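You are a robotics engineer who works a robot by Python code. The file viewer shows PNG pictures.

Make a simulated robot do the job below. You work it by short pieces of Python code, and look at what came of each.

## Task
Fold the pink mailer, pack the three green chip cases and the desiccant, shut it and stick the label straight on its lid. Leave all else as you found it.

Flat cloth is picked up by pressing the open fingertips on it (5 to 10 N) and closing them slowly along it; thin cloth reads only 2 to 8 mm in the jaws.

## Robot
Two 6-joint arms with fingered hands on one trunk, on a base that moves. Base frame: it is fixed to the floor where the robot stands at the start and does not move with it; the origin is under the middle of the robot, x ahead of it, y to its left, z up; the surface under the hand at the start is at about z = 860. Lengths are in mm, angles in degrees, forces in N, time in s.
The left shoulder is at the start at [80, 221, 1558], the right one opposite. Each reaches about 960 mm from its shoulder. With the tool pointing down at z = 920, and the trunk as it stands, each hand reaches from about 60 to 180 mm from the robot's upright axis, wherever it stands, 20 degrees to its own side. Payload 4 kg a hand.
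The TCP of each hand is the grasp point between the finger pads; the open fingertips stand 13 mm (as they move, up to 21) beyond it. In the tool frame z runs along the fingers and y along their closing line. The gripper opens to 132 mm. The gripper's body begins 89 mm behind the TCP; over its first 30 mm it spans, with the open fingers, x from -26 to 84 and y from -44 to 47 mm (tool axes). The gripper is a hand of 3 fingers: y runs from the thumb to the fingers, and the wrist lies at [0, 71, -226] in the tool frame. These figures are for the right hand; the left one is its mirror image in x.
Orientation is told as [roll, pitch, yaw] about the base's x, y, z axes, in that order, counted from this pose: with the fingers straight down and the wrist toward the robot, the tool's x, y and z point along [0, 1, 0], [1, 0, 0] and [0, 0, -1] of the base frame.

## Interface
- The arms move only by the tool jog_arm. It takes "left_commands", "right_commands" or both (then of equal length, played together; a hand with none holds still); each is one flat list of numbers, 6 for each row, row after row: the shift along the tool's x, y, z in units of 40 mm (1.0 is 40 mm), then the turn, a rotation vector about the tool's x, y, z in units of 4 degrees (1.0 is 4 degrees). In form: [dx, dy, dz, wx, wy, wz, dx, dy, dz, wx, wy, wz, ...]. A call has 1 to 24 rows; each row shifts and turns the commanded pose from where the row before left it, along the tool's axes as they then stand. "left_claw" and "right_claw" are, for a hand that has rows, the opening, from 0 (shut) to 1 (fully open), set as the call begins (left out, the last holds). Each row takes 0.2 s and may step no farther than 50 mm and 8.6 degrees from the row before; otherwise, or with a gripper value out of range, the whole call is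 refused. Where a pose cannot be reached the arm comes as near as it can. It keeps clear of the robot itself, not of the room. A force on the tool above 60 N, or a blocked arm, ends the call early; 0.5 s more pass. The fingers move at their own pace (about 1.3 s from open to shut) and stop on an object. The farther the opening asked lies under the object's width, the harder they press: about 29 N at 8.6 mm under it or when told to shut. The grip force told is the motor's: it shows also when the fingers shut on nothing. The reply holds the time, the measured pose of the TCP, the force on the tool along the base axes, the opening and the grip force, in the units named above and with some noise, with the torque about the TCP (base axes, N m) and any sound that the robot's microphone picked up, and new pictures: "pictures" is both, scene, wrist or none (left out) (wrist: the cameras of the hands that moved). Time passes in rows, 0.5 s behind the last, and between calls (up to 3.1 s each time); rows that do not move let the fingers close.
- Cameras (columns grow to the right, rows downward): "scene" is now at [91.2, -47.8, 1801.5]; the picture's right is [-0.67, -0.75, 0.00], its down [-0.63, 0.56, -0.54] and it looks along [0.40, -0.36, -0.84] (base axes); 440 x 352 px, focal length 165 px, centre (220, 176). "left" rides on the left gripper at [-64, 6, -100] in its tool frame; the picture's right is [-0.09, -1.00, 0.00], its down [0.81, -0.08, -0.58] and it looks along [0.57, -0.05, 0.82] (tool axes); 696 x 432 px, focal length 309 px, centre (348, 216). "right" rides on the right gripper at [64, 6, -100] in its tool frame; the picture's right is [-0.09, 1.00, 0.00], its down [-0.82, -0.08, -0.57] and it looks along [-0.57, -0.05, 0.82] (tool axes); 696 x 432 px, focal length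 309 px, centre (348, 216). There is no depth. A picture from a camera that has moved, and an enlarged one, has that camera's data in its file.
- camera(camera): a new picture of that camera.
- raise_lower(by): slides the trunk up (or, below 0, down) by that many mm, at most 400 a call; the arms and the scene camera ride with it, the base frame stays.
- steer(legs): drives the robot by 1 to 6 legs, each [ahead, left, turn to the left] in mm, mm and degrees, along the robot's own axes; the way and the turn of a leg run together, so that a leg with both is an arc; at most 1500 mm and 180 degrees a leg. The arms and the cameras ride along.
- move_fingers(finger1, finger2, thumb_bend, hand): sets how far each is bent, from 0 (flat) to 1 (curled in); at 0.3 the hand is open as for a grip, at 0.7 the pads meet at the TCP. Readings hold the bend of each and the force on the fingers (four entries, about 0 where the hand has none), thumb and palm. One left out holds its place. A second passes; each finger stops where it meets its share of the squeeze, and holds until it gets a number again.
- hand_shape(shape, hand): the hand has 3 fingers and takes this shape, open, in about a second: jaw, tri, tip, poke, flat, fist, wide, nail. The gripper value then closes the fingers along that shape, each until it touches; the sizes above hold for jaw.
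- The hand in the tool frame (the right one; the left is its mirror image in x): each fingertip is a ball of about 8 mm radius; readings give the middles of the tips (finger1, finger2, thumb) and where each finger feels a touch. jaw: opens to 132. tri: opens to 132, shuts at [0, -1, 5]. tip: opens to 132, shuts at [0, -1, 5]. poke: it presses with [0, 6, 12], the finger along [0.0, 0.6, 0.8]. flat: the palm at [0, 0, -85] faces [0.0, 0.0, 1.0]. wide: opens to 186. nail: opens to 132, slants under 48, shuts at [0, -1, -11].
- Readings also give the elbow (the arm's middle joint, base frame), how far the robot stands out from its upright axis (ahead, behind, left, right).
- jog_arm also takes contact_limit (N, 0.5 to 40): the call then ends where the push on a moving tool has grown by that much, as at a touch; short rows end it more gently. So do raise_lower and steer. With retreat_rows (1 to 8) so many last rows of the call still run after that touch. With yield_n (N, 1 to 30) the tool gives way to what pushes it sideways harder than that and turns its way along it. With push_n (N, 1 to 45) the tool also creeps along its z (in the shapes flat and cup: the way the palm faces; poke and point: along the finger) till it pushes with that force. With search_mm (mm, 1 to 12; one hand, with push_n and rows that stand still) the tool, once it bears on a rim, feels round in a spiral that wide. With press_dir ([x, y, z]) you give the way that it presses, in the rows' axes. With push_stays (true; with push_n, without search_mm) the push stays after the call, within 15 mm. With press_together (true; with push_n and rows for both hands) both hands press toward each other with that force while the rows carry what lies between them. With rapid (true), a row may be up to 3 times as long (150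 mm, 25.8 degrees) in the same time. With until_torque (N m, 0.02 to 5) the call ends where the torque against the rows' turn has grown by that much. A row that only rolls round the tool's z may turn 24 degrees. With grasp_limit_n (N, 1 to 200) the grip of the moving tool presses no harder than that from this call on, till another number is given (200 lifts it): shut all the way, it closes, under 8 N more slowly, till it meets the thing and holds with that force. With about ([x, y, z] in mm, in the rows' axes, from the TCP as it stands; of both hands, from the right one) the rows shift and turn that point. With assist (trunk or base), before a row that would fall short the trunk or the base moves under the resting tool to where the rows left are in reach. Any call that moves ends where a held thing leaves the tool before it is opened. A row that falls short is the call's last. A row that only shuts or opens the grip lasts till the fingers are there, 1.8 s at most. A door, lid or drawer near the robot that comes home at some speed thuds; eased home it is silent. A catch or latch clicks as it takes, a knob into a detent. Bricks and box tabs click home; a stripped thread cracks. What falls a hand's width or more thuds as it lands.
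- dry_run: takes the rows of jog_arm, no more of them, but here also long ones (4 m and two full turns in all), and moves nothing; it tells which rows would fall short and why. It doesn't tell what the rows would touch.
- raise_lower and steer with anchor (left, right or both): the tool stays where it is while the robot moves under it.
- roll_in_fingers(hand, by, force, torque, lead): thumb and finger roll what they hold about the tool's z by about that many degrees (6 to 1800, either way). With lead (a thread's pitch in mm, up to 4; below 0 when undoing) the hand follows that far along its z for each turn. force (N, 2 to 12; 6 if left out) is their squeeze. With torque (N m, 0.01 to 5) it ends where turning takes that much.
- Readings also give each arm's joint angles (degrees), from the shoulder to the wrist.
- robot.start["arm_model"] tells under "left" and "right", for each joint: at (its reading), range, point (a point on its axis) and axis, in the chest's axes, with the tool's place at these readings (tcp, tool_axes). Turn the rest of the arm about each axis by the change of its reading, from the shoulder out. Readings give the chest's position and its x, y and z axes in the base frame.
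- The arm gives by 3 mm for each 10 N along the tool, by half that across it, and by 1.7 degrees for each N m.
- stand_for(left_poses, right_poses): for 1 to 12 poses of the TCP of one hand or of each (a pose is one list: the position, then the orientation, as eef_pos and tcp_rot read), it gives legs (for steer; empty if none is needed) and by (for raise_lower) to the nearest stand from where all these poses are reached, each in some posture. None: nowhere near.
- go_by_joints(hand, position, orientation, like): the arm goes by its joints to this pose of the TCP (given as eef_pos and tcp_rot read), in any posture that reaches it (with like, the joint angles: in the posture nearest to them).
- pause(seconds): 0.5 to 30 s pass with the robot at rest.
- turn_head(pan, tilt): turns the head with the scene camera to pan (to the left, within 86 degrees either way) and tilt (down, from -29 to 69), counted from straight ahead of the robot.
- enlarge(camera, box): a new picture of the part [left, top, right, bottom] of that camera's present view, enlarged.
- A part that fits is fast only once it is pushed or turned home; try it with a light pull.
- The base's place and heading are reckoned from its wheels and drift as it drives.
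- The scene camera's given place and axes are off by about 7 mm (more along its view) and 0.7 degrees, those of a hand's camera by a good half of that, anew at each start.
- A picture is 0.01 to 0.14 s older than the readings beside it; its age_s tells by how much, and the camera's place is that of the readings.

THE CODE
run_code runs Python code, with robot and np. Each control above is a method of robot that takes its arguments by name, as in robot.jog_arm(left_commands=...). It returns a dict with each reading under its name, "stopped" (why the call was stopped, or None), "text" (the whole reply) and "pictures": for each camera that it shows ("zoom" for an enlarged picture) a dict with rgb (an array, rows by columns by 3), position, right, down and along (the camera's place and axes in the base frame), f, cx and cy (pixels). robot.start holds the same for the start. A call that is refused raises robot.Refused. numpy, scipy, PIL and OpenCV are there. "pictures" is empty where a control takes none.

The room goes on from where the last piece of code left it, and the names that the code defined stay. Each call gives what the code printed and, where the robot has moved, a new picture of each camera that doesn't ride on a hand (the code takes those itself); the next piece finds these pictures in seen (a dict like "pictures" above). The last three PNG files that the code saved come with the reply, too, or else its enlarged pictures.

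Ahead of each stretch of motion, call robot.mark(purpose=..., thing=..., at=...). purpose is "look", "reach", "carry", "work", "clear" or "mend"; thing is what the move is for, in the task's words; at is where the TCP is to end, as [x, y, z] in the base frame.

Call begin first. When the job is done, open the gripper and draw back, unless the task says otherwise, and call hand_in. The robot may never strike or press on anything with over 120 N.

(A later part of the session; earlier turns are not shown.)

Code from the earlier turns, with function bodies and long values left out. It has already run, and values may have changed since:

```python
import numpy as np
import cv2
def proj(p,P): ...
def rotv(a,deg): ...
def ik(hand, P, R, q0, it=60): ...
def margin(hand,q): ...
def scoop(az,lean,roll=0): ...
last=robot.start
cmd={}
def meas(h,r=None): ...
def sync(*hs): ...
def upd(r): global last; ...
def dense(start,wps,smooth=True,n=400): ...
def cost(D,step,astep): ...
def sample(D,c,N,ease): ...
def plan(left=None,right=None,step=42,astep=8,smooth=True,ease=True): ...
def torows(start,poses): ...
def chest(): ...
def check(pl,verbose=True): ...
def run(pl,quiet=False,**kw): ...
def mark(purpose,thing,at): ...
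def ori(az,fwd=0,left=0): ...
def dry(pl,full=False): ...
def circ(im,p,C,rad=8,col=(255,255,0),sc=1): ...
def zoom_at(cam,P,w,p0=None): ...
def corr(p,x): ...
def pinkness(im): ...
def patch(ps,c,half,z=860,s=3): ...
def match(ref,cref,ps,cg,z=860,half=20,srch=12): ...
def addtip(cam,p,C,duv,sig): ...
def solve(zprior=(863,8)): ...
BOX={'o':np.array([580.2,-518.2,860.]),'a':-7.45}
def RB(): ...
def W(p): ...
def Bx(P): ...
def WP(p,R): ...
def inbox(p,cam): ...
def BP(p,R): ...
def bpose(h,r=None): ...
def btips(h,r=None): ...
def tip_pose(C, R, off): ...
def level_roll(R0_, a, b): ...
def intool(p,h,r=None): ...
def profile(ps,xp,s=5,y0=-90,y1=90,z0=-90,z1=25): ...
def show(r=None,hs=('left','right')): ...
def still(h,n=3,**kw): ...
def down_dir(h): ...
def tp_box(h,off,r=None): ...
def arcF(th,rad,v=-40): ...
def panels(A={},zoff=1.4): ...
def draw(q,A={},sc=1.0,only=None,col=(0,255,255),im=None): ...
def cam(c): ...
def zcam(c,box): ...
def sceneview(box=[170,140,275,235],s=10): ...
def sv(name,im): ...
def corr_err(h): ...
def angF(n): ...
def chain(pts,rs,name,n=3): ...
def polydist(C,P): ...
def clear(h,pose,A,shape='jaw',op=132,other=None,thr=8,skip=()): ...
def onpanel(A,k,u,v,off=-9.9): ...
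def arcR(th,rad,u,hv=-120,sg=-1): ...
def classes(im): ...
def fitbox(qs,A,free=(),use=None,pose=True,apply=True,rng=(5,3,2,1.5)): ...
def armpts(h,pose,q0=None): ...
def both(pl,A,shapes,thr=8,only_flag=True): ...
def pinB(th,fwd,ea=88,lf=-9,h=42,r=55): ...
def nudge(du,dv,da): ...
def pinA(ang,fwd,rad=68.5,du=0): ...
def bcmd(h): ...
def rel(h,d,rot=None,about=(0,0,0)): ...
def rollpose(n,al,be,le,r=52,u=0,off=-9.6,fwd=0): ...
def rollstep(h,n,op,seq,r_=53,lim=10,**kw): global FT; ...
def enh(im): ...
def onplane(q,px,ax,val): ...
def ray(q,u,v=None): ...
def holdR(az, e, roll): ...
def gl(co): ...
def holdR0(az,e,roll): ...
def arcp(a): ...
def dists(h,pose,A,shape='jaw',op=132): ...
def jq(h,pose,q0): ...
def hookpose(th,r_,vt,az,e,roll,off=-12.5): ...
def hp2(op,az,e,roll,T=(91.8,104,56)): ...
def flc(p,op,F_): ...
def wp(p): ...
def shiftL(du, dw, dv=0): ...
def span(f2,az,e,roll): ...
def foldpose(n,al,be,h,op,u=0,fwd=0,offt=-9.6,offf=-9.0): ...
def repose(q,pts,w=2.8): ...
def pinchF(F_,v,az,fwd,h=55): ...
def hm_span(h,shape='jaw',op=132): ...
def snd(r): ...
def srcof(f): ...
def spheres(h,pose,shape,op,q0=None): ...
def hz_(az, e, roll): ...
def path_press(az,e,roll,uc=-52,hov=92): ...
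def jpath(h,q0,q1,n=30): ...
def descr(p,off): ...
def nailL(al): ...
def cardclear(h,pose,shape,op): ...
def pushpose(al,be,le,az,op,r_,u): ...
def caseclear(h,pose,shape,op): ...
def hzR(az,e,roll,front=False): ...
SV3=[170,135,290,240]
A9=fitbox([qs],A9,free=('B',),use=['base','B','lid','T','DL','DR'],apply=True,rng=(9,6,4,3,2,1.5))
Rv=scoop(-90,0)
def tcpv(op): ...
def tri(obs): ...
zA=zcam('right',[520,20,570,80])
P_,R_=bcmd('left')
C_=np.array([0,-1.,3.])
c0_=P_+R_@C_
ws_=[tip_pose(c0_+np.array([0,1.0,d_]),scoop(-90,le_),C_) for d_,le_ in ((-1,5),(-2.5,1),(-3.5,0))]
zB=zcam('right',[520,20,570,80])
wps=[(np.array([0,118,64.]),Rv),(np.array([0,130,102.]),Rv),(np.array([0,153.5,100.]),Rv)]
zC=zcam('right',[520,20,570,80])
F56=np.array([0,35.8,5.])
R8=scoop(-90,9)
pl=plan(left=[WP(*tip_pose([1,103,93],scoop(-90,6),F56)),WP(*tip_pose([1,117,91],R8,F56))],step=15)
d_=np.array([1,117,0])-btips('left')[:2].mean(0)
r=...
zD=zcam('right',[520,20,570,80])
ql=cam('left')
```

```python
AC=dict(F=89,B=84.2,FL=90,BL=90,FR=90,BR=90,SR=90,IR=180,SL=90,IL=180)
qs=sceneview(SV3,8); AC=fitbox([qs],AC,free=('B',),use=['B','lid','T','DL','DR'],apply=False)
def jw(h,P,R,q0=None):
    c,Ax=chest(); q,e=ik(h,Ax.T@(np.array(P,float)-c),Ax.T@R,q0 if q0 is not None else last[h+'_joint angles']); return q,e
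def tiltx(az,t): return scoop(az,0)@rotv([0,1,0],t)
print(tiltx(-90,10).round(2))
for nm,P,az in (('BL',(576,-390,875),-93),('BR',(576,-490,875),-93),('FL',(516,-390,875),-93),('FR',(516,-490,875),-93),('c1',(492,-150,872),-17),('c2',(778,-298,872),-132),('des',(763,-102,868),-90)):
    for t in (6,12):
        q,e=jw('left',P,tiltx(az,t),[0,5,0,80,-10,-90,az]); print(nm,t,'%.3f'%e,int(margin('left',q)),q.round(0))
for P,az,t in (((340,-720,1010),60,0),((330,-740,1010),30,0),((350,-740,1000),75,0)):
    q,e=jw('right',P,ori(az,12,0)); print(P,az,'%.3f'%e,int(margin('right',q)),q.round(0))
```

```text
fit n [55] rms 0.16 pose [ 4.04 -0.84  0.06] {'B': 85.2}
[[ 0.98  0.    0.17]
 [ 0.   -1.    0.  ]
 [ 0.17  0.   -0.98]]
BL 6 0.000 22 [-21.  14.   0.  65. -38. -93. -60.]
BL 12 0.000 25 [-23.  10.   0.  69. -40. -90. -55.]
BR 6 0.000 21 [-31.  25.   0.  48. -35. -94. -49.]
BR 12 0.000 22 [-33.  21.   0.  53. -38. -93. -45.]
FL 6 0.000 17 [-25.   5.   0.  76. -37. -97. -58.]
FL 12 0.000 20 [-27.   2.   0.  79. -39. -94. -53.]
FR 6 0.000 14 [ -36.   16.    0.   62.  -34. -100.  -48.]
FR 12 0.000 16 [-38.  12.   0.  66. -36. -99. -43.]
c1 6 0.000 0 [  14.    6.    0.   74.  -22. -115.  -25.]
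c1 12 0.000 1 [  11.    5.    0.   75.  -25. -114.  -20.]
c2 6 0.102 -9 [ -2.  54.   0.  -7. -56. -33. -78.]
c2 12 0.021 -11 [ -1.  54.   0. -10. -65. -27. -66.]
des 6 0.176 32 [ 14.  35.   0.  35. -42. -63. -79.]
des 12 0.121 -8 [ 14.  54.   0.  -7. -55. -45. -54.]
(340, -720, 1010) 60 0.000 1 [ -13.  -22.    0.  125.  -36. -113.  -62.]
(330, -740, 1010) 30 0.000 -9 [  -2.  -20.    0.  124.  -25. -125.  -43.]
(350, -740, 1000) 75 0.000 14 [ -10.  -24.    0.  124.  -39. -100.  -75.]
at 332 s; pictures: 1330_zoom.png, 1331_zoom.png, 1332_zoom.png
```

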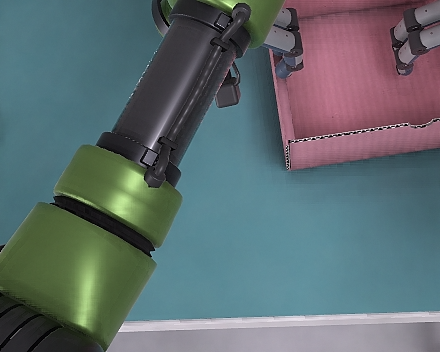

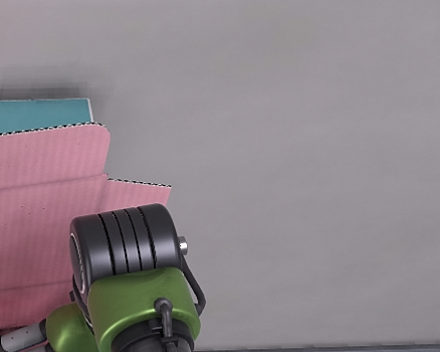

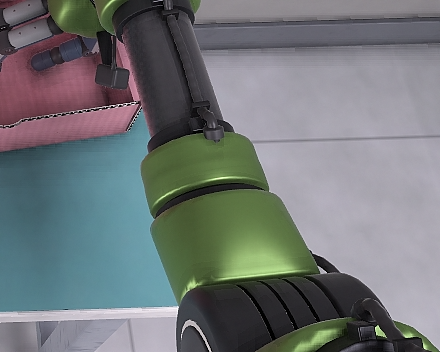

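```python
def jstand(h,P,R,stand,q0):
    x,y,hd,zc_=stand; Ax=rotv([0,0,1],hd); c=np.array([x,y,zc_])
    best=None
    for q00 in (q0,[0,25,0,50,-30,-70,q0[6]]):
        q,e=ik(h,Ax.T@(np.array(P,float)-c),Ax.T@R,q00)
        m=margin(h,q) if e<1e-2 else -99
        if best is None or m>best[0]: best=(m,q)
    return best
TASKS=[('BL',(576,-390,875),-93,12),('BR',(576,-490,875),-93,12),('BLhi',(566,-390,985),-93,12),('FR',(516,-490,875),-93,12),('FRhi',(516,-490,985),-93,12),('c1',(492,-150,872),-17,12),('c1w',(492,-150,872),-107,12),('c2',(778,-298,872),-132,12),('des',(763,-102,868),-90,6)]
for st in [(49,-455,-6.8,1558),(49,-455,-6.8,1498),(49,-455,-6.8,1438),(100,-455,-6.8,1558),(130,-455,-6.8,1558),(130,-455,-6.8,1585),(100,-455,-6.8,1508),(110,-420,-6.8,1558),(110,-480,-6.8,1558),(110,-455,0,1558),(110,-455,-15,1558)]:
    print(st,[(n,int(jstand('left',P,tiltx(az,t),st,[0,5,0,80,-10,-90,az])[0])) for n,P,az,t in TASKS])
```

```text
(49, -455, -6.8, 1558) [('BL', 24), ('BR', 21), ('BLhi', 9), ('FR', 16), ('FRhi', 0), ('c1', 1), ('c1w', 52), ('c2', 11), ('des', -99)]
(49, -455, -6.8, 1498) [('BL', 16), ('BR', 12), ('BLhi', 2), ('FR', 7), ('FRhi', -6), ('c1', -8), ('c1w', 41), ('c2', 46), ('des', 16)]
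(49, -455, -6.8, 1438) [('BL', 8), ('BR', 4), ('BLhi', -4), ('FR', 0), ('FRhi', -13), ('c1', -17), ('c1w', 30), ('c2', 53), ('des', 38)]
(100, -455, -6.8, 1558) [('BL', 21), ('BR', 16), ('BLhi', 6), ('FR', 11), ('FRhi', -3), ('c1', 0), ('c1w', 44), ('c2', 47), ('des', 23)]
(130, -455, -6.8, 1558) [('BL', 19), ('BR', 14), ('BLhi', 4), ('FR', 9), ('FRhi', -5), ('c1', 0), ('c1w', 40), ('c2', 56), ('des', 41)]
(130, -455, -6.8, 1585) [('BL', 22), ('BR', 18), ('BLhi', 7), ('FR', 13), ('FRhi', -2), ('c1', 4), ('c1w', 42), ('c2', 48), ('des', 27)]
(100, -455, -6.8, 1508) [('BL', 14), ('BR', 9), ('BLhi', 0), ('FR', 4), ('FRhi', -9), ('c1', -7), ('c1w', 37), ('c2', 59), ('des', 43)]
(110, -420, -6.8, 1558) [('BL', 18), ('BR', 15), ('BLhi', 3), ('FR', 10), ('FRhi', -5), ('c1', -1), ('c1w', 42), ('c2', 48), ('des', 33)]
(110, -480, -6.8, 1558) [('BL', 22), ('BR', 16), ('BLhi', 7), ('FR', 11), ('FRhi', -3), ('c1', 2), ('c1w', 44), ('c2', 51), ('des', 28)]
(110, -455, 0, 1558) [('BL', 21), ('BR', 18), ('BLhi', 6), ('FR', 12), ('FRhi', -2), ('c1', 0), ('c1w', 46), ('c2', 40), ('des', -99)]
(110, -455, -15, 1558) [('BL', 19), ('BR', 13), ('BLhi', 5), ('FR', 9), ('FRhi', -5), ('c1', 2), ('c1w', 39), ('c2', 59), ('des', 44)]
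at 332 s; pictures: none, as the robot has not moved
```

```python
BOX['o']=W([2.5,-1.5,0])
def bw(u,v,w): return tuple(W([u,v,w]))
azb=-90+BOX['a']
TASKS=[('c1p',bw(34,62,15),azb,12),('c1hi',bw(20,62,105),azb,12),('c2p',bw(44,-38,15),azb,12),('c2hi',bw(30,-38,105),azb,12),('dp',bw(-37,62,10),azb,6),('dhi',bw(-30,62,100),azb,6),('c3p',bw(-20,-38,15),azb,12),('c3hi',bw(-15,-38,105),azb,12),('c1w',(492,-150,872),-107,12),('c2',(778,-298,872),-132,12),('des',(763,-102,868),-90,6)]
for st in [(49,-455,-6.8,1558),(100,-455,-6.8,1558),(100,-455,-12,1558),(110,-480,-10,1558),(120,-500,-10,1558),(120,-480,-15,1558),(120,-480,-15,1585),(120,-520,-10,1558),(120,-460,-20,1558)]:
    print(st,[(n,int(jstand('left',P,tiltx(az,t),st,[0,5,0,80,-10,-90,az])[0])) for n,P,az,t in TASKS])
```

```text
(49, -455, -6.8, 1558) [('c1p', 20), ('c1hi', 3), ('c2p', -99), ('c2hi', 10), ('dp', 11), ('dhi', -2), ('c3p', -99), ('c3hi', 3), ('c1w', 52), ('c2', 11), ('des', -99)]
(100, -455, -6.8, 1558) [('c1p', 13), ('c1hi', -1), ('c2p', -99), ('c2hi', 2), ('dp', 7), ('dhi', -6), ('c3p', 16), ('c3hi', -1), ('c1w', 44), ('c2', 47), ('des', 23)]
(100, -455, -12, 1558) [('c1p', 11), ('c1hi', -3), ('c2p', 13), ('c2hi', 0), ('dp', 5), ('dhi', -8), ('c3p', 12), ('c3hi', -4), ('c1w', 42), ('c2', 53), ('des', 35)]
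(110, -480, -10, 1558) [('c1p', 11), ('c1hi', -2), ('c2p', 17), ('c2hi', -1), ('dp', 5), ('dhi', -8), ('c3p', 9), ('c3hi', -5), ('c1w', 43), ('c2', 55), ('des', 34)]
(120, -500, -10, 1558) [('c1p', 10), ('c1hi', -3), ('c2p', 14), ('c2hi', -2), ('dp', 4), ('dhi', -8), ('c3p', 7), ('c3hi', -6), ('c1w', 42), ('c2', 58), ('des', 37)]
(120, -480, -15, 1558) [('c1p', 9), ('c1hi', -4), ('c2p', 12), ('c2hi', -4), ('dp', 3), ('dhi', -9), ('c3p', 6), ('c3hi', -7), ('c1w', 39), ('c2', 62), ('des', 45)]
(120, -480, -15, 1585) [('c1p', 13), ('c1hi', -1), ('c2p', 19), ('c2hi', 0), ('dp', 7), ('dhi', -5), ('c3p', 12), ('c3hi', -3), ('c1w', 41), ('c2', 55), ('des', 34)]
(120, -520, -10, 1558) [('c1p', 11), ('c1hi', -2), ('c2p', 13), ('c2hi', -3), ('dp', 5), ('dhi', -7), ('c3p', 6), ('c3hi', -6), ('c1w', 44), ('c2', 58), ('des', 35)]
(120, -460, -20, 1558) [('c1p', 7), ('c1hi', -6), ('c2p', 11), ('c2hi', -5), ('dp', 2), ('dhi', -11), ('c3p', 5), ('c3hi', -8), ('c1w', 37), ('c2', 65), ('des', 49)]
at 332 s; pictures: none, as the robot has not moved
```

```python
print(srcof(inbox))
Q1=sceneview([143,202,177,232],16); Q2=sceneview([145,160,200,190],16)
sv('a.png',Q1['rgb']); sv('b.png',Q2['rgb'])
ql=cam('left'); zl=zcam('left',[420,350,600,432]); sv('c.png',zl['rgb'])
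```

```text
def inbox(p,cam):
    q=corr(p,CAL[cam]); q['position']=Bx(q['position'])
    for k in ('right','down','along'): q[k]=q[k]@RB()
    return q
at 332 s; pictures: a.png, b.png, c.png
```

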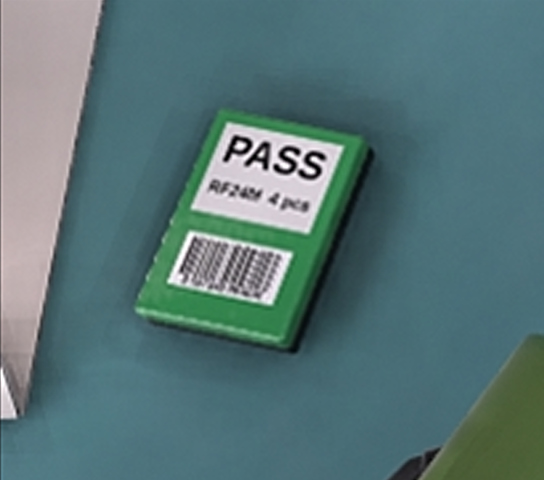

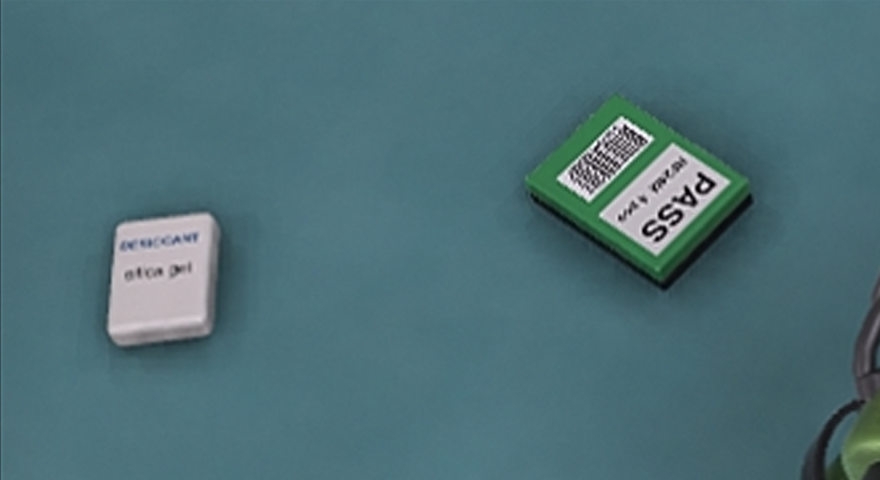

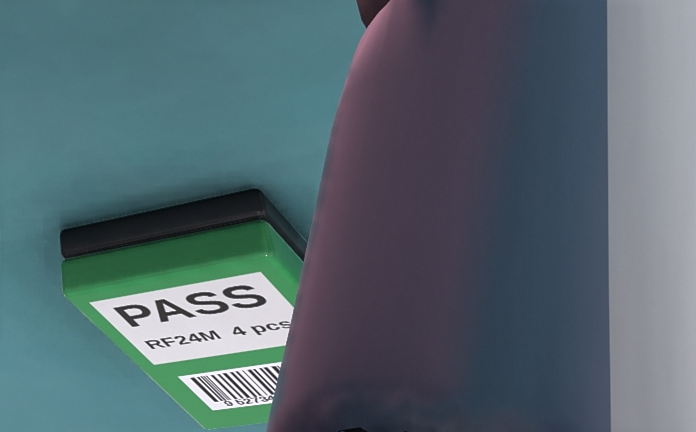

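```python
b0=onplane(zl,(260,188),2,-0.3); o,d=ray(zl,(268,257)); t=((b0-o)[:2]@d[:2])/(d[:2]@d[:2]); print('bottom',W(b0),'top',W(o+d*t)); HC=(o+d*t)[2]+0.3
def rect(q,pxs,h):
    P=np.array([W(onplane(q,p,2,h)) for p in pxs]); c=P.mean(0); e1=(P[1]-P[0]+P[2]-P[3])/2; e2=(P[3]-P[0]+P[2]-P[1])/2
    return c.round(1),round(np.linalg.norm(e1),1),round(np.degrees(np.arctan2(e1[1],e1[0])),1),round(np.linalg.norm(e2),1),round(np.degrees(np.arctan2(e2[1],e2[0])),1)
print('H',HC)
print('c1',rect(Q1,[(220,107),(367,138),(291,337),(135,307)],HC-1))
print('c2',rect(Q2,[(526,179),(619,95),(750,180),(659,268)],HC-1))
print('des',rect(Q2,[(115,220),(215,211),(206,322),(106,332)],9))
print(W(onplane(zl,(62,235),2,-0.3)))
```

```text
bottom [ 739.71 -301.85  859.7 ] top [ 740.19 -302.82  876.82]
H 17.117986460199308
c1 (array([ 494.8, -146.7,  876.1]), np.float64(57.2), np.float64(-108.0), np.float64(74.0), np.float64(162.2))
c2 (array([ 783. , -294.9,  876.1]), np.float64(54.3), np.float64(-44.7), np.float64(74.1), np.float64(-132.7))
des (array([766.3, -98.4, 869. ]), np.float64(40.5), np.float64(-90.4), np.float64(54.3), np.float64(-178.7))
[ 782.2  -338.93  859.7 ]
at 332 s; pictures: none, as the robot has not moved
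```

```python
def Wp(P,R): return (np.array(P,float),R)
def toB(p): return (Bx(p[0]),RB().T@p[1])
def audit(pl,A,shapes,thr=12):
    both(pl,A,shapes,thr=thr)
    for h in pl: print(h,'card',min((cardclear(h,toB(p),*shapes[h]) for p in pl[h]),key=lambda t:t[1]))
cmd['left']=WP(bpose('left')[0]+np.array([0,1,-8]),R8); cmd['right']=WP(bpose('right')[0]+np.array([-1,0,-4]),bcmd('right')[1])
C1=np.array([494.8,-146.7,875.5]); Rc1=tiltx(-108,5)
wl_=[WP(*rel('left',[0,3,32])),Wp([520,-350,985],tiltx(-96,5)@rotv([1,0,0],5)),Wp([497,-175,955],Rc1),Wp(C1+[0,0,42],Rc1)]
wr_=[WP(*rel('right',[0,5,40])),WP(np.array([-20,-45,135.]),scoop(90,28)),Wp([360,-770,1020],rotv([0,1,0],-10)@scoop(85,20))]
pl=plan(left=wl_,right=wr_); check(pl); audit(pl,AC,{'left':('jaw',76),'right':('jaw',44)})
print(cardclear('left',toB((C1,Rc1)),'jaw',76))
```

```text
left 10 margins [3, 1, 3, 7, 13, 20, 27, 36, 42, 44] end q [  13.92  -10.77    0.    100.02  -36.1   -70.16 -106.54]
right 10 margins [29, 22, 16, 13, 13, 14, 16, 19, 21, 20] end q [  16.47  -20.52    0.    126.47  -15.15  -90.64 -108.85]
left card ('th', 21)
right card ('f1tip', 518)
('palm', 25)
at 332 s; pictures: none, as the robot has not moved
```

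```python
mark('reach','green chip case',C1)
r=run(pl,left_claw=78/132,grasp_limit_n=14); snd(r); sync('left','right')
ql=cam('left'); qs=sceneview(SV3,8)
def boxline(q,im,c,az,L,Wd,h,sc):
    Rz=rotv([0,0,1],az); P=np.array([c[:2].tolist()+[860+h]]*4)+np.array([[L/2,Wd/2,0],[-L/2,Wd/2,0],[-L/2,-Wd/2,0],[L/2,-Wd/2,0]])@Rz.T
    uv,_=proj(q,Bx(P)); cv2.polylines(im,[np.round(uv*sc).astype(np.int32)],True,(255,255,0),1,cv2.LINE_AA); return im
im=cv2.resize(ql['rgb'],None,fx=1.6,fy=1.6,interpolation=cv2.INTER_CUBIC); sv('a.png',boxline(ql,im,C1,162,74,55,17,1.6))
AC=fitbox([qs],AC,free=('B',),use=['base','SL','SR','B','lid','T','DL','DR'],apply=False)
sv('c.png',draw(qs,AC,1.0,only=['F','B','SL','SR','lid','T'])); print(meas('left')[0])
```

```text
t 334.6 ["left joints allow a turn about the tool's z of: [50.0, -70.0]", "right joints allow a turn about the tool's z of: [30.0, -20.0]"]
left box [-23.1  453.72  57.  ] err [ 0.39 -0.31 -0.5 ] aerr 0.4 F [ 0.15 -1.21  0.2 ] w 78.4 ff [0.0, 0.1, 0.1, 0.0, 0.0, 0.0] touch None
   tips [[-50.7, 413.3, 50.3], [-28.0, 405.6, 53.1], [-5.9, 498.4, 53.5]]
right box [-183.25 -165.57  158.8 ] err [-1.47 -1.85 -1.2 ] aerr 0.4 F [-0.33 -0.89 -0.5 ] w 44.3 ff [0.0, 0.0, 0.0, 0.1, 0.1, 0.0] touch None
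   tips [[-191.7, -134.7, 163.0], [-169.0, -137.8, 166.5], [-184.0, -194.7, 144.1]]
fit n [343] rms 1.16 pose [-2.38  0.01  0.17] {'B': 84.4}
[ 495.2 -147.   917. ]
at 335 s; pictures: scene, a.png, c.png
```

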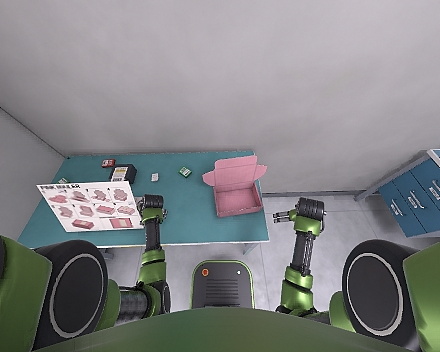

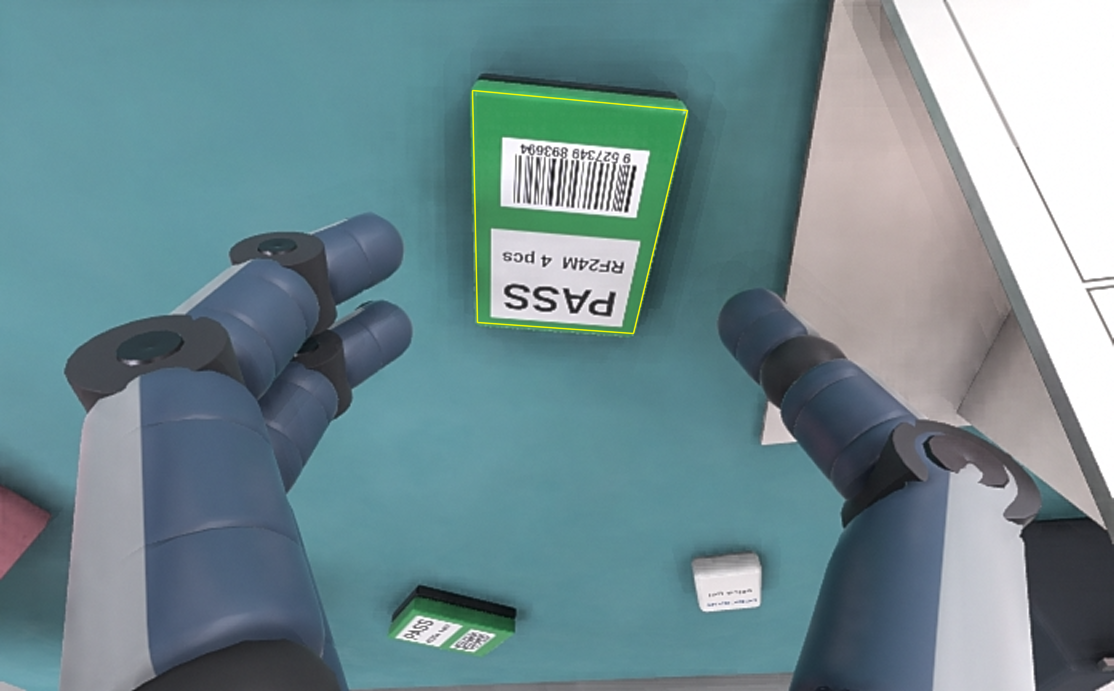

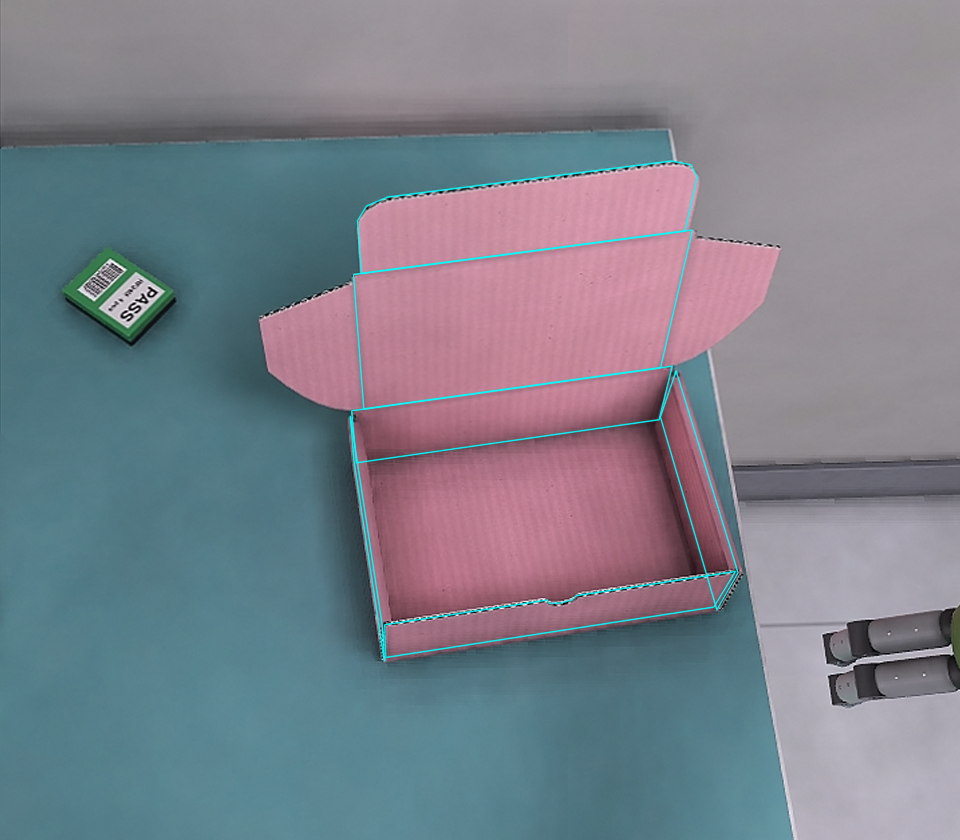

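```python
BOX['o']=W([-2,0,0])
pl=plan(left=[Wp(C1,Rc1)],step=18); r=run(pl,quiet=True)
r=still('left',4,left_claw=0,grasp_limit_n=14); show(r,('left',))
azb=-90+BOX['a']
def placepath(u,v,tilt,h0,lean=13):
    Rp_=tiltx(azb,tilt)
    return [Wp(W([u-22,v+45,118]),rotv([1,0,0],-lean)@tiltx(azb,tilt+4)),Wp(W([u-5,v+2,92]),rotv([1,0,0],-lean*0.55)@tiltx(azb,tilt+2)),Wp(W([u,v,55]),rotv([1,0,0],-1.5)@Rp_),Wp(W([u,v,h0+8]),Rp_)]
wl_=[Wp(C1+[0,-8,45],Rc1),Wp([505,-300,975],rotv([1,0,0],-8)@tiltx(-98,7))]+placepath(30,48,5,18.5)
pl=plan(left=wl_); check(pl); audit(pl,AC,{'left':('jaw',55),'right':('jaw',44)})
def heldclear(pl,h,off,dims,A):
    g=np.array([[a,b,c] for a in np.linspace(-1,1,5) for b in np.linspace(-1,1,5) for c in (-1,1)])*np.array(dims)/2+off; out=[]
    PN={k:P for k,P in panels(A,zoff=0)[0].items() if not k.startswith('slot') and k!='base'}
    for p in pl[h]:
        P,R=toB(p); C=P+g@R.T; out.append(int(min(polydist(C,Q).min() for Q in PN.values())))
    return out
print(heldclear(pl,'left',np.array([0,0,7]),(74,55,17),AC))
```

```text
t 337.5 ["left joints allow a turn about the tool's z of: [50.0, -100.0]"]
left box [-21.19 453.92  15.3 ] err [ 0.3  -0.11 -0.2 ] aerr 0.5 F [-0.52 -0.59  1.74] w 52.6 ff [4.5, 9.3, 0.1, 0.0, 12.6, 0.0] touch [[-13.3, 32.6, 7.7], [10.9, 30.3, 4.1], [0.3, -24.7, 3.3]]
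   tips [[-44.7, 422.4, 9.6], [-21.7, 416.0, 11.5], [-10.2, 482.8, 12.3]]
left 15 margins [47, 40, 33, 27, 22, 17, 13, 10, 7, 6, 5, 5, 9, 14, 18] end q [-36.56  33.2    0.    36.27 -29.96 -96.87 -38.87]
13 {'left': ['PL-th 8', 'IL-th 8']} L-R arm f2 161
14 {'left': ['base-f1tip 10', 'BL-th 10', 'PL-th 8', 'IL-th 7']} L-R arm f2 156
left card ('palm', 27)
[273, 249, 214, 179, 145, 114, 87, 66, 34, 24, 17, 30, 18, 14, 12]
at 338 s; pictures: scene
```

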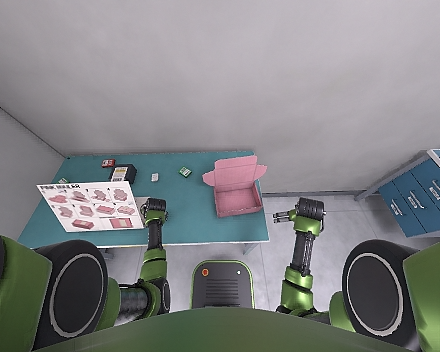

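```python
mark('carry','green chip case',W([30,48,18]))
r=run(pl); snd(r)
if not r['stopped']:
    dz=bpose('left')[0][2]-17.4
    r=run({'left':[WP(*rel('left',[0,0,-dz*f_])) for f_ in (0.5,0.85,1.0)]},contact_limit=4); snd(r)
ql=cam('left'); sv('a.png',cv2.resize(ql['rgb'],None,fx=1.5,fy=1.5,interpolation=cv2.INTER_CUBIC))
```

```text
t 341.7 ["left joints allow a turn about the tool's z of: [120.0, -220.0]"]
left box [28.84 46.73 26.9 ] err [-1.16 -1.27  0.4 ] aerr 0.5 F [0.22 0.49 0.4 ] w 52.1 ff [4.2, 9.6, 0.1, 0.0, 13.6, 0.1] touch [[-12.1, 30.4, 4.2], [11.4, 29.4, 4.9], [0.0, -26.3, 3.2]]
   tips [[17.6, 9.0, 21.3], [41.0, 12.4, 23.5], [28.8, 78.9, 24.4]]
STOP stopped in row 3 (left hand): the force on the tool changed by as much as was asked; the commanded pose now lies on the row's line, as far along as the tool got
t 343.4 ["left joints allow a turn about the tool's z of: [120.0, -220.0]", "stopped in row 3 (left hand): the force on the tool changed by as much as was asked; the commanded pose now lies on the row's line, as far along as the tool got"]
left box [31.83 46.42 19.6 ] err [0. 0. 0.] aerr 0.0 F [-0.12 -0.6   0.1 ] w 52.1 ff [4.3, 9.9, 0.1, 0.0, 14.0, 0.0] touch [[-11.5, 31.5, 4.4], [10.1, 30.3, 5.2], [0.4, -26.4, 3.8]]
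   tips [[20.6, 8.7, 14.0], [44.0, 12.0, 16.2], [31.8, 78.6, 17.1]]
at 343 s; pictures: scene, a.png
```

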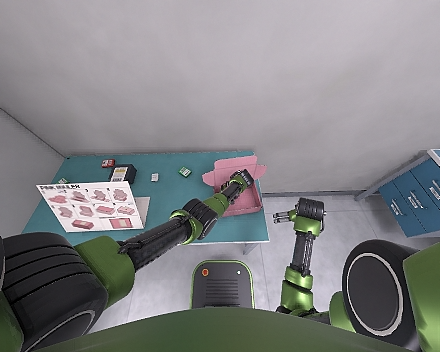

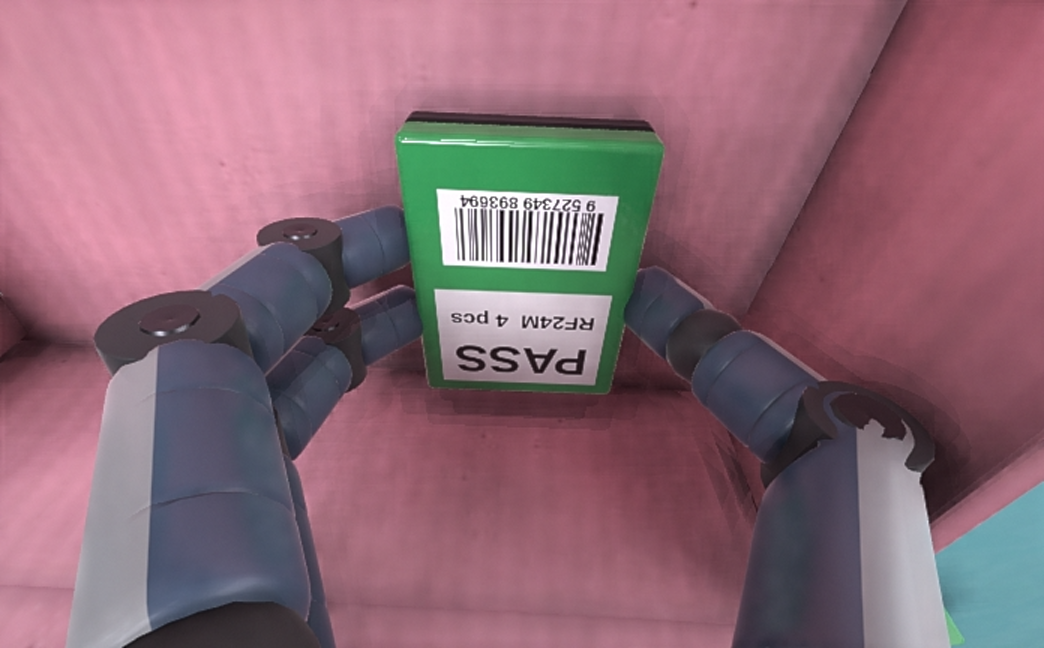

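```python
def standT(s0,s1):
    Rz=rotv([0,0,1],s1[2]-s0[2]); a=np.array([s0[0],s0[1],0.]); b=np.array([s1[0],s1[1],0.])
    return (lambda p:(b+Rz@(p[0]-a),Rz@p[1])),(lambda p:(a+Rz.T@(p[0]-b),Rz.T@p[1]))
def leg(s0,s1):
    d=np.array([s1[0]-s0[0],s1[1]-s0[1],0.]); th=np.radians(s1[2]-s0[2]); Rm_=rotv([0,0,1],s0[2]+np.degrees(th)/2); x=Rm_.T@d
    k=1 if abs(th)<1e-6 else (th/2)/np.sin(th/2)
    return [float(round(x[0]*k,1)),float(round(x[1]*k,1)),float(round(s1[2]-s0[2],1))]
s0=last['robot x, y, heading']; s1=(100,-455,-12); fw,bk=standT(s0,s1)
C2=np.array([783,-295,875.5]); Rc2=tiltx(-133,8)
pre2=bk(Wp(C2+[-4,0,62],Rc2)); print(pre2[0],leg(s0,s1))
def outpath(lean=13):
    P,R=bcmd('left')
    return [WP(P+[0,0,8],R),WP(P+[-3,1,45],rotv([1,0,0],-2)@R),WP(P+[-12,12,82],rotv([1,0,0],-lean*0.7)@R)]
wl_=outpath()+[Wp(W([0,170,125]),rotv([1,0,0],-12)@tiltx(-100,10)),Wp([610,-290,975],rotv([1,0,0],-4)@tiltx(-118,10)),pre2]
pl=plan(left=wl_); check(pl); audit(pl,AC,{'left':('jaw',95),'right':('jaw',44)})
```

```text
[ 710.6  -236.02  937.5 ] [50.1, 10.2, -5.2]
left 13 margins [14, 6, 5, 7, 11, 17, 22, 28, 35, 40, 46, 51, 54] end q [   4.05   18.04    0.     69.33  -32.16  -60.72 -112.75]
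0 {'left': ['BL-th 6', 'SL-th 10', 'PL-th 3', 'IL-th 3']} L-R arm f2 166
1 {'left': ['BL-thtip 5', 'SL-thtip 8', 'PL-thtip 1', 'IL-thtip 1']} L-R arm f2 188
left card ('cam', 124)
at 343 s; pictures: none, as the robot has not moved
```

```python
mark('clear','green chip case',pl['left'][3][0])
pl={'left':[cmd['left']]*2+pl['left']}
r=run(pl,left_claw=67/132); snd(r)
if not r['stopped']:
    mark('reach','green chip case',C2+[0,0,60])
    r=upd(robot.steer(legs=[leg(s0,s1)])); sync('left','right'); show(r); print(r['robot x, y, heading'])
ql=cam('left'); qs=sceneview([150,135,290,240],8)
im=cv2.resize(ql['rgb'],None,fx=1.6,fy=1.6,interpolation=cv2.INTER_CUBIC); sv('a.png',boxline(ql,im,C2,-133,74,55,17,1.6))
AC=fitbox([qs],AC,free=('B',),use=['base','SL','SR','B','lid','T','DL','DR'],apply=False)
sv('c.png',draw(qs,AC,1.0,only=['F','B','SL','SR','lid','T'])); print(meas('left')[0])
```

```text
t 348.5 ["left joints allow a turn about the tool's z of: [40.0, -300.0]"]
left box [190.78 356.73  78.5 ] err [0.   0.12 1.  ] aerr 0.2 F [ 0.41  0.18 -0.3 ] w 67.1 ff [0.1, 0.1, 0.1, 0.0, 0.0, 0.0] touch None
   tips [[155.8, 331.3, 72.5], [174.9, 316.8, 75.6], [218.7, 389.2, 74.2]]
t 350.4 []
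left box [255.08 294.75  80.7 ] err [0. 0. 0.] aerr 0.0 F [ 0.29 -0.31  0.3 ] w 67.1 ff [0.0, 0.0, 0.1, 0.0, 0.1, 0.0] touch None
   tips [[218.0, 272.7, 74.5], [235.7, 256.5, 77.7], [285.8, 324.5, 76.5]]
right box [-162.33 -192.    159.3 ] err [0. 0. 0.] aerr 0.0 F [ 0.58 -0.52 -0.1 ] w 44.3 ff [0.1, 0.0, 0.0, 0.1, 0.1, 0.0] touch None
   tips [[-167.9, -160.4, 163.5], [-145.6, -165.7, 167.0], [-165.8, -220.9, 144.6]]
[100.5, -451.2, -11.9]
fit n [336] rms 1.07 pose [-0.76  2.02  0.05] {'B': 84.4}
[ 777.2 -295.4  940.7]
at 350 s; pictures: scene, a.png, c.png
```

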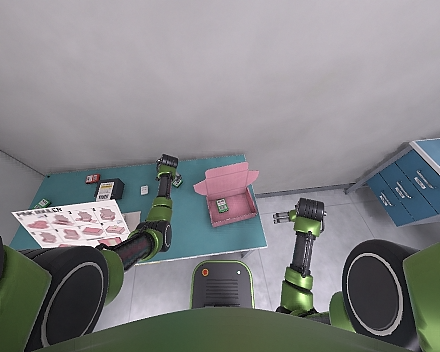

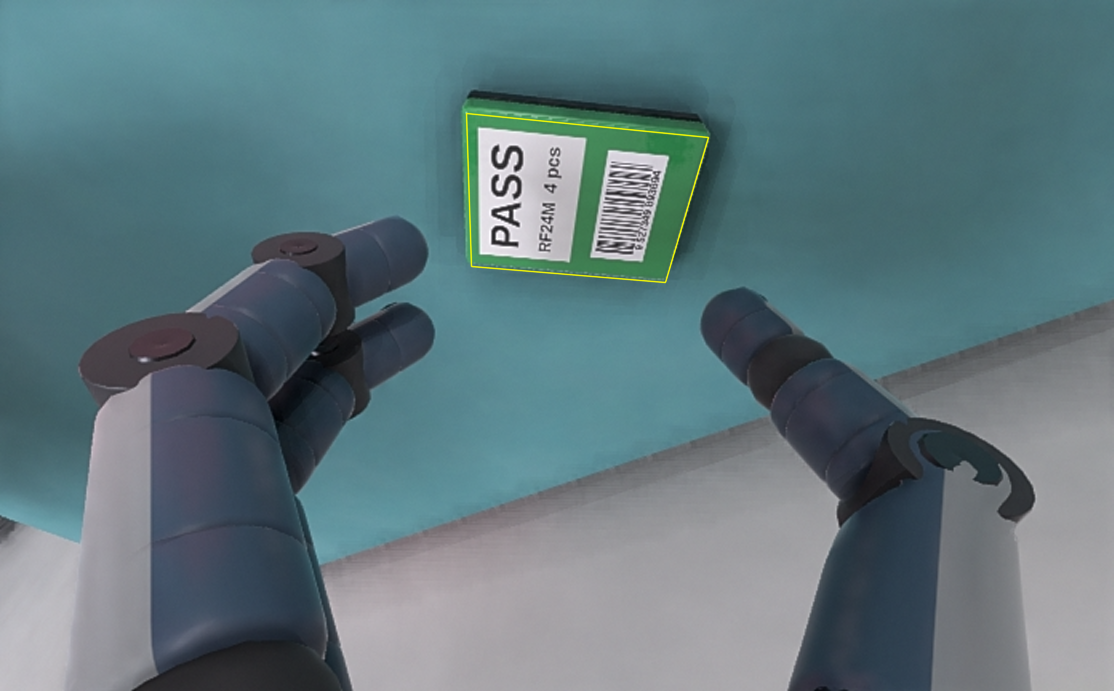

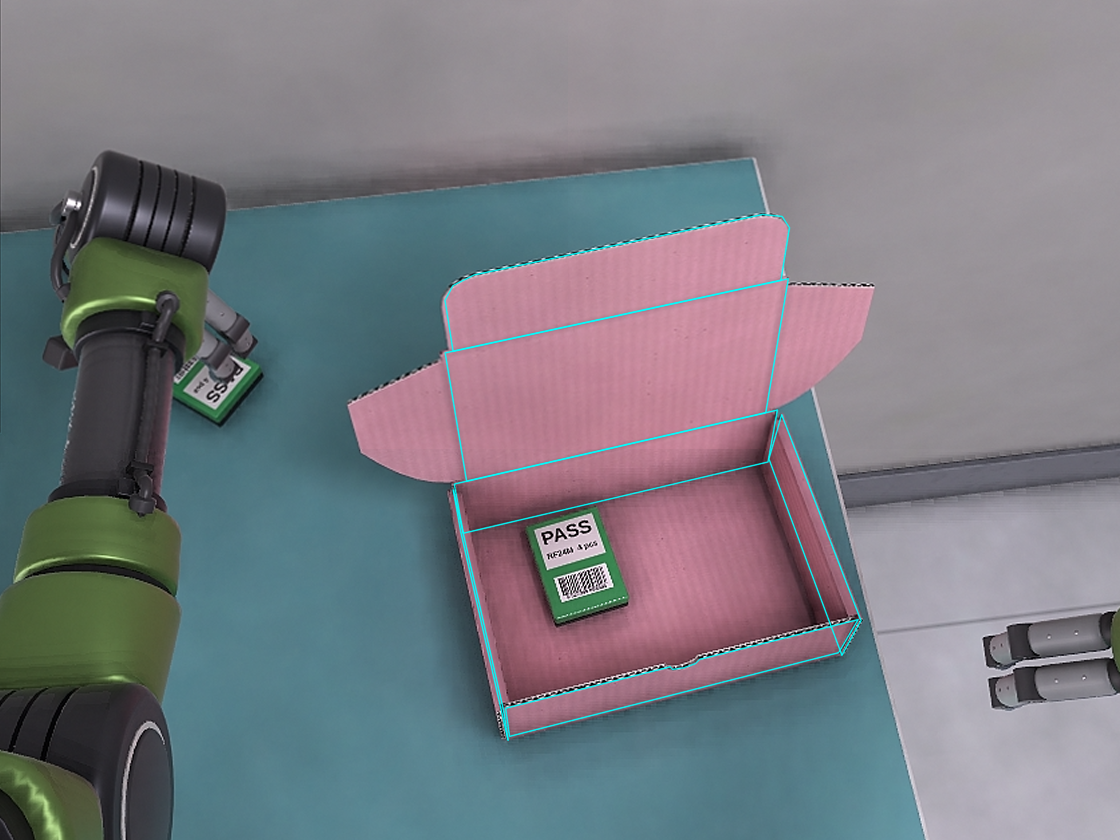

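```python
print([onplane(qs,p,2,20).round(0) for p in ((527,522),(596,506),(627,595),(555,617))])
BOX['o']=W([-0.7,1.5,0])
C2=np.array([783,-295,876.2])
pl=plan(left=[Wp(C2+[-1,0,40],Rc2),Wp(C2,Rc2)],step=20); mark('reach','green chip case',C2); r=run(pl,quiet=True,left_claw=96/132)
r=still('left',4,left_claw=0,grasp_limit_n=14); show(r,('left',))
azb=-90+BOX['a']
wl_=[Wp(C2+[-8,3,40],Rc2),Wp([660,-280,965],rotv([1,0,0],-3)@tiltx(-122,9)),Wp([550,-400,982],rotv([1,0,0],-10)@tiltx(-102,11))]+placepath(40,-46,8,19,lean=12)
pl=plan(left=wl_); check(pl); audit(pl,AC,{'left':('jaw',74),'right':('jaw',44)},thr=15)
print(heldclear(pl,'left',np.array([0,0,7]),(55,74,17),AC)); dry(pl)
```

```text
[array([67., 74., 20.]), array([67., 21., 20.]), array([-6., 17., 20.]), array([-9., 71., 20.])]
t 353.9 ["left joints allow a turn about the tool's z of: [40.0, -50.0]"]
left box [263.4  293.46  16.7 ] err [1.8  0.03 0.5 ] aerr 0.4 F [-1.19 -1.44  3.64] w 70.6 ff [7.3, 10.4, 0.0, 0.0, 13.2, 0.1] touch [[-13.8, 47.6, 11.5], [11.2, 41.8, 5.3], [-0.5, -32.6, 3.7]]
   tips [[221.1, 266.1, 10.0], [238.3, 250.7, 13.3], [292.4, 321.6, 12.0]]
left 18 margins [57, 53, 47, 43, 39, 33, 28, 22, 16, 11, 7, 4, 2, 1, 2, 7, 13, 19] end q [-42.51  41.03   0.    21.69 -26.14 -94.51 -24.85]
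16 {'left': ['PR-f1 12', 'IR-f1 12']} L-R arm f2 113
17 {'left': ['base-f1tip 10', 'BR-f2 13', 'PR-f2 10', 'IR-f1 10']} L-R arm f2 108
left card ('cam', 145)
[193, 169, 144, 121, 102, 77, 55, 45, 43, 33, 26, 18, 37, 40, 31, 17, 12, 11]
every row is in reach
at 354 s; pictures: scene
```

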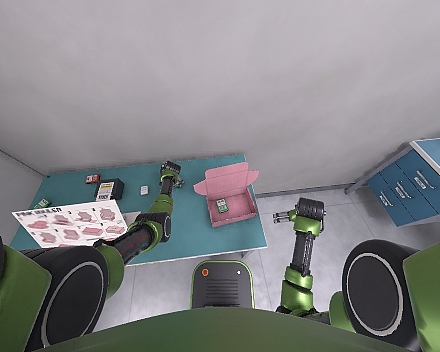

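```python
mark('carry','green chip case',W([40,-46,19]))
r=run(pl); snd(r)
if not r['stopped']:
    dz=bpose('left')[0][2]-18.4
    r=run({'left':[WP(*rel('left',[0,0,-dz*f_])) for f_ in (0.5,0.85,1.0)]},contact_limit=4); snd(r)
ql=cam('left'); sv('a.png',cv2.resize(ql['rgb'],None,fx=1.5,fy=1.5,interpolation=cv2.INTER_CUBIC))
```

```text
t 358.8 ["left joints allow a turn about the tool's z of: [140.0, -10.0]"]
left box [ 41.84 -44.8   25.6 ] err [ 1.84  1.2  -1.4 ] aerr 0.1 F [ 0.77 -0.73  0.  ] w 70.3 ff [4.9, 8.9, 0.1, 0.1, 13.8, 0.1] touch [[-11.4, 42.8, 4.6], [11.5, 40.7, 4.9], [0.1, -34.2, 4.2]]
   tips [[30.5, -91.1, 18.8], [54.8, -91.7, 22.9], [42.6, -4.0, 21.8]]
t 360.1 ["left joints allow a turn about the tool's z of: [10.0, 0.0]"]
left box [ 43.41 -45.56  18.3 ] err [ 3.41  0.44 -1.5 ] aerr 0.1 F [ 1.18 -0.55  0.7 ] w 70.3 ff [6.4, 9.1, 0.0, 0.1, 13.8, 0.0] touch [[-13.1, 42.8, 7.6], [10.3, 40.8, 4.7], [-0.3, -34.0, 3.7]]
   tips [[32.2, -91.9, 11.5], [56.4, -92.5, 15.7], [44.1, -4.8, 14.4]]
at 360 s; pictures: scene, a.png
```

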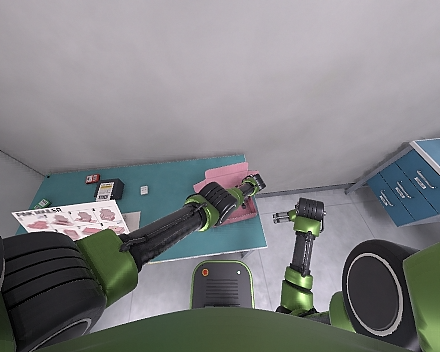

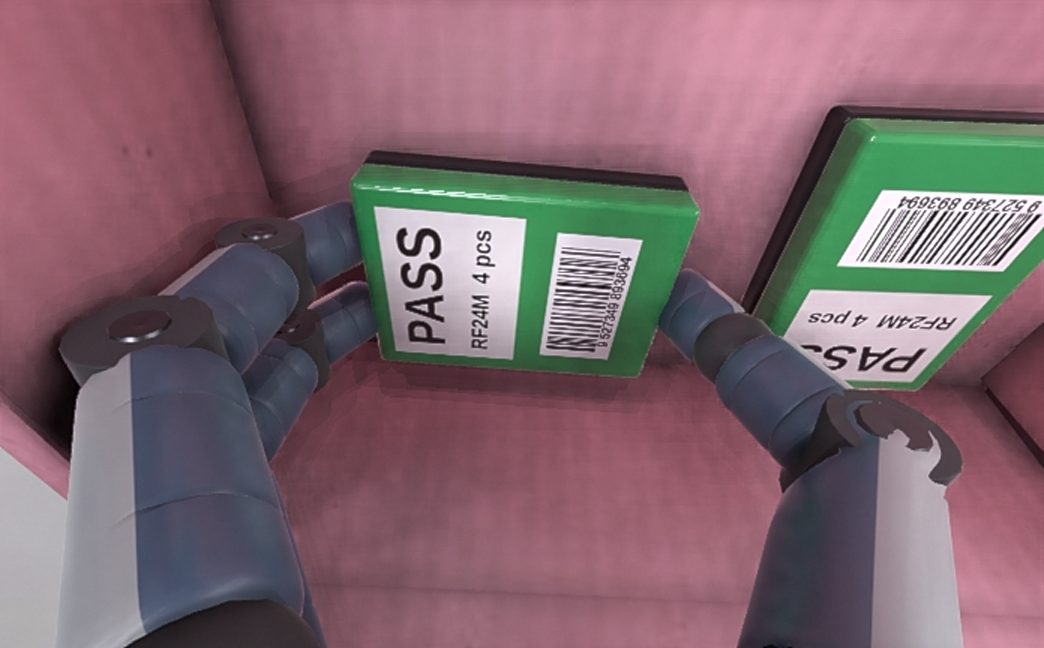

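```python
sync('left')
CD=np.array([766.3,-97.5,875.0]); Rd=tiltx(-90.5,5)
wl_=outpath(12)+[Wp(W([8,60,122]),rotv([1,0,0],-13)@tiltx(-92,12)),Wp([560,-360,985],rotv([1,0,0],-8)@tiltx(-95,10)),Wp([690,-180,965],tiltx(-93,7)),Wp(CD+[-3,-3,50],Rd)]
pl=plan(left=wl_); check(pl); audit(pl,AC,{'left':('jaw',84),'right':('jaw',44)},thr=8); print(cardclear('left',toB((CD,Rd)),'jaw',84)); dry(pl)
```

```text
left 19 margins [-10, -33, -52, -64, -74, -78, -82, -85, -86, -87, -86, -82, -78, -72, -66, -58, -48, -38, -33] end q [ 21.41  67.03   0.   -31.09 -63.59 -43.9  -47.02]
left card ('cam', 99)
('arm', 104)
every row is in reach
at 360 s; pictures: scene
```

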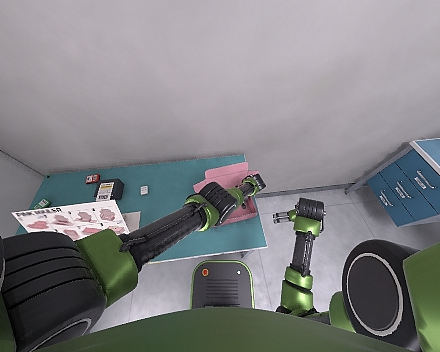

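```python
print(last['left_joint angles'])
_ik=ik
def ik(h,p,R,q0,*a,**k):
    q0=np.array(q0,float).copy()
    if q0[3]<30: q0[1]-=(40-q0[3])/2; q0[3]=40
    return _ik(h,p,R,q0,*a,**k)
check(pl); audit(pl,AC,{'left':('jaw',84),'right':('jaw',44)},thr=8); print(cardclear('left',toB((CD,Rd)),'jaw',84),jw('left',CD,Rd))
```

```text
[-42.6, 46.1, 0.0, 10.0, -26.1, -88.4, -21.9]
left 19 margins [15, 6, 1, 1, 2, 3, 5, 7, 10, 13, 16, 18, 21, 24, 27, 31, 35, 39, 41] end q [ 21.41  25.92   0.    55.27 -40.44 -73.25 -88.64]
left card ('arm', 80)
('arm', 72) (array([ 21.67,  31.8 ,   0.  ,  36.46, -43.89, -63.48, -79.52]), np.float64(9.659521443428868e-06))
at 360 s; pictures: none, as the robot has not moved
```

```python
mark('clear','green chip case',pl['left'][3][0])
r=run({'left':[cmd['left']]*2+pl['left'][:5]},left_claw=84/132,quiet=True); snd(r)
if not r['stopped']:
    mark('reach','desiccant',CD)
    r=run({'left':pl['left'][5:]},left_claw=62/132); snd(r); sync('left')
ql=cam('left'); qs=sceneview([150,135,290,240],8)
im=cv2.resize(ql['rgb'],None,fx=1.6,fy=1.6,interpolation=cv2.INTER_CUBIC); sv('a.png',boxline(ql,im,CD,0,55,41,9,1.6))
sv('c.png',draw(qs,AC,1.0,only=['F','B','SL','SR','lid','T'])); print(meas('left')[0])
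```

```text
t 367.2 ["left joints allow a turn about the tool's z of: [60.0, -70.0]"]
left box [247.63 487.6   64.6 ] err [-1.64 -0.94 -0.4 ] aerr 0.3 F [-0.6   0.12  0.2 ] w 61.4 ff [0.0, 0.0, 0.1, 0.0, 0.1, 0.0] touch None
   tips [[234.2, 449.9, 58.2], [257.4, 447.6, 60.8], [250.3, 527.7, 60.9]]
[ 761.7 -101.5  924.6]
at 367 s; pictures: scene, a.png, c.png
```

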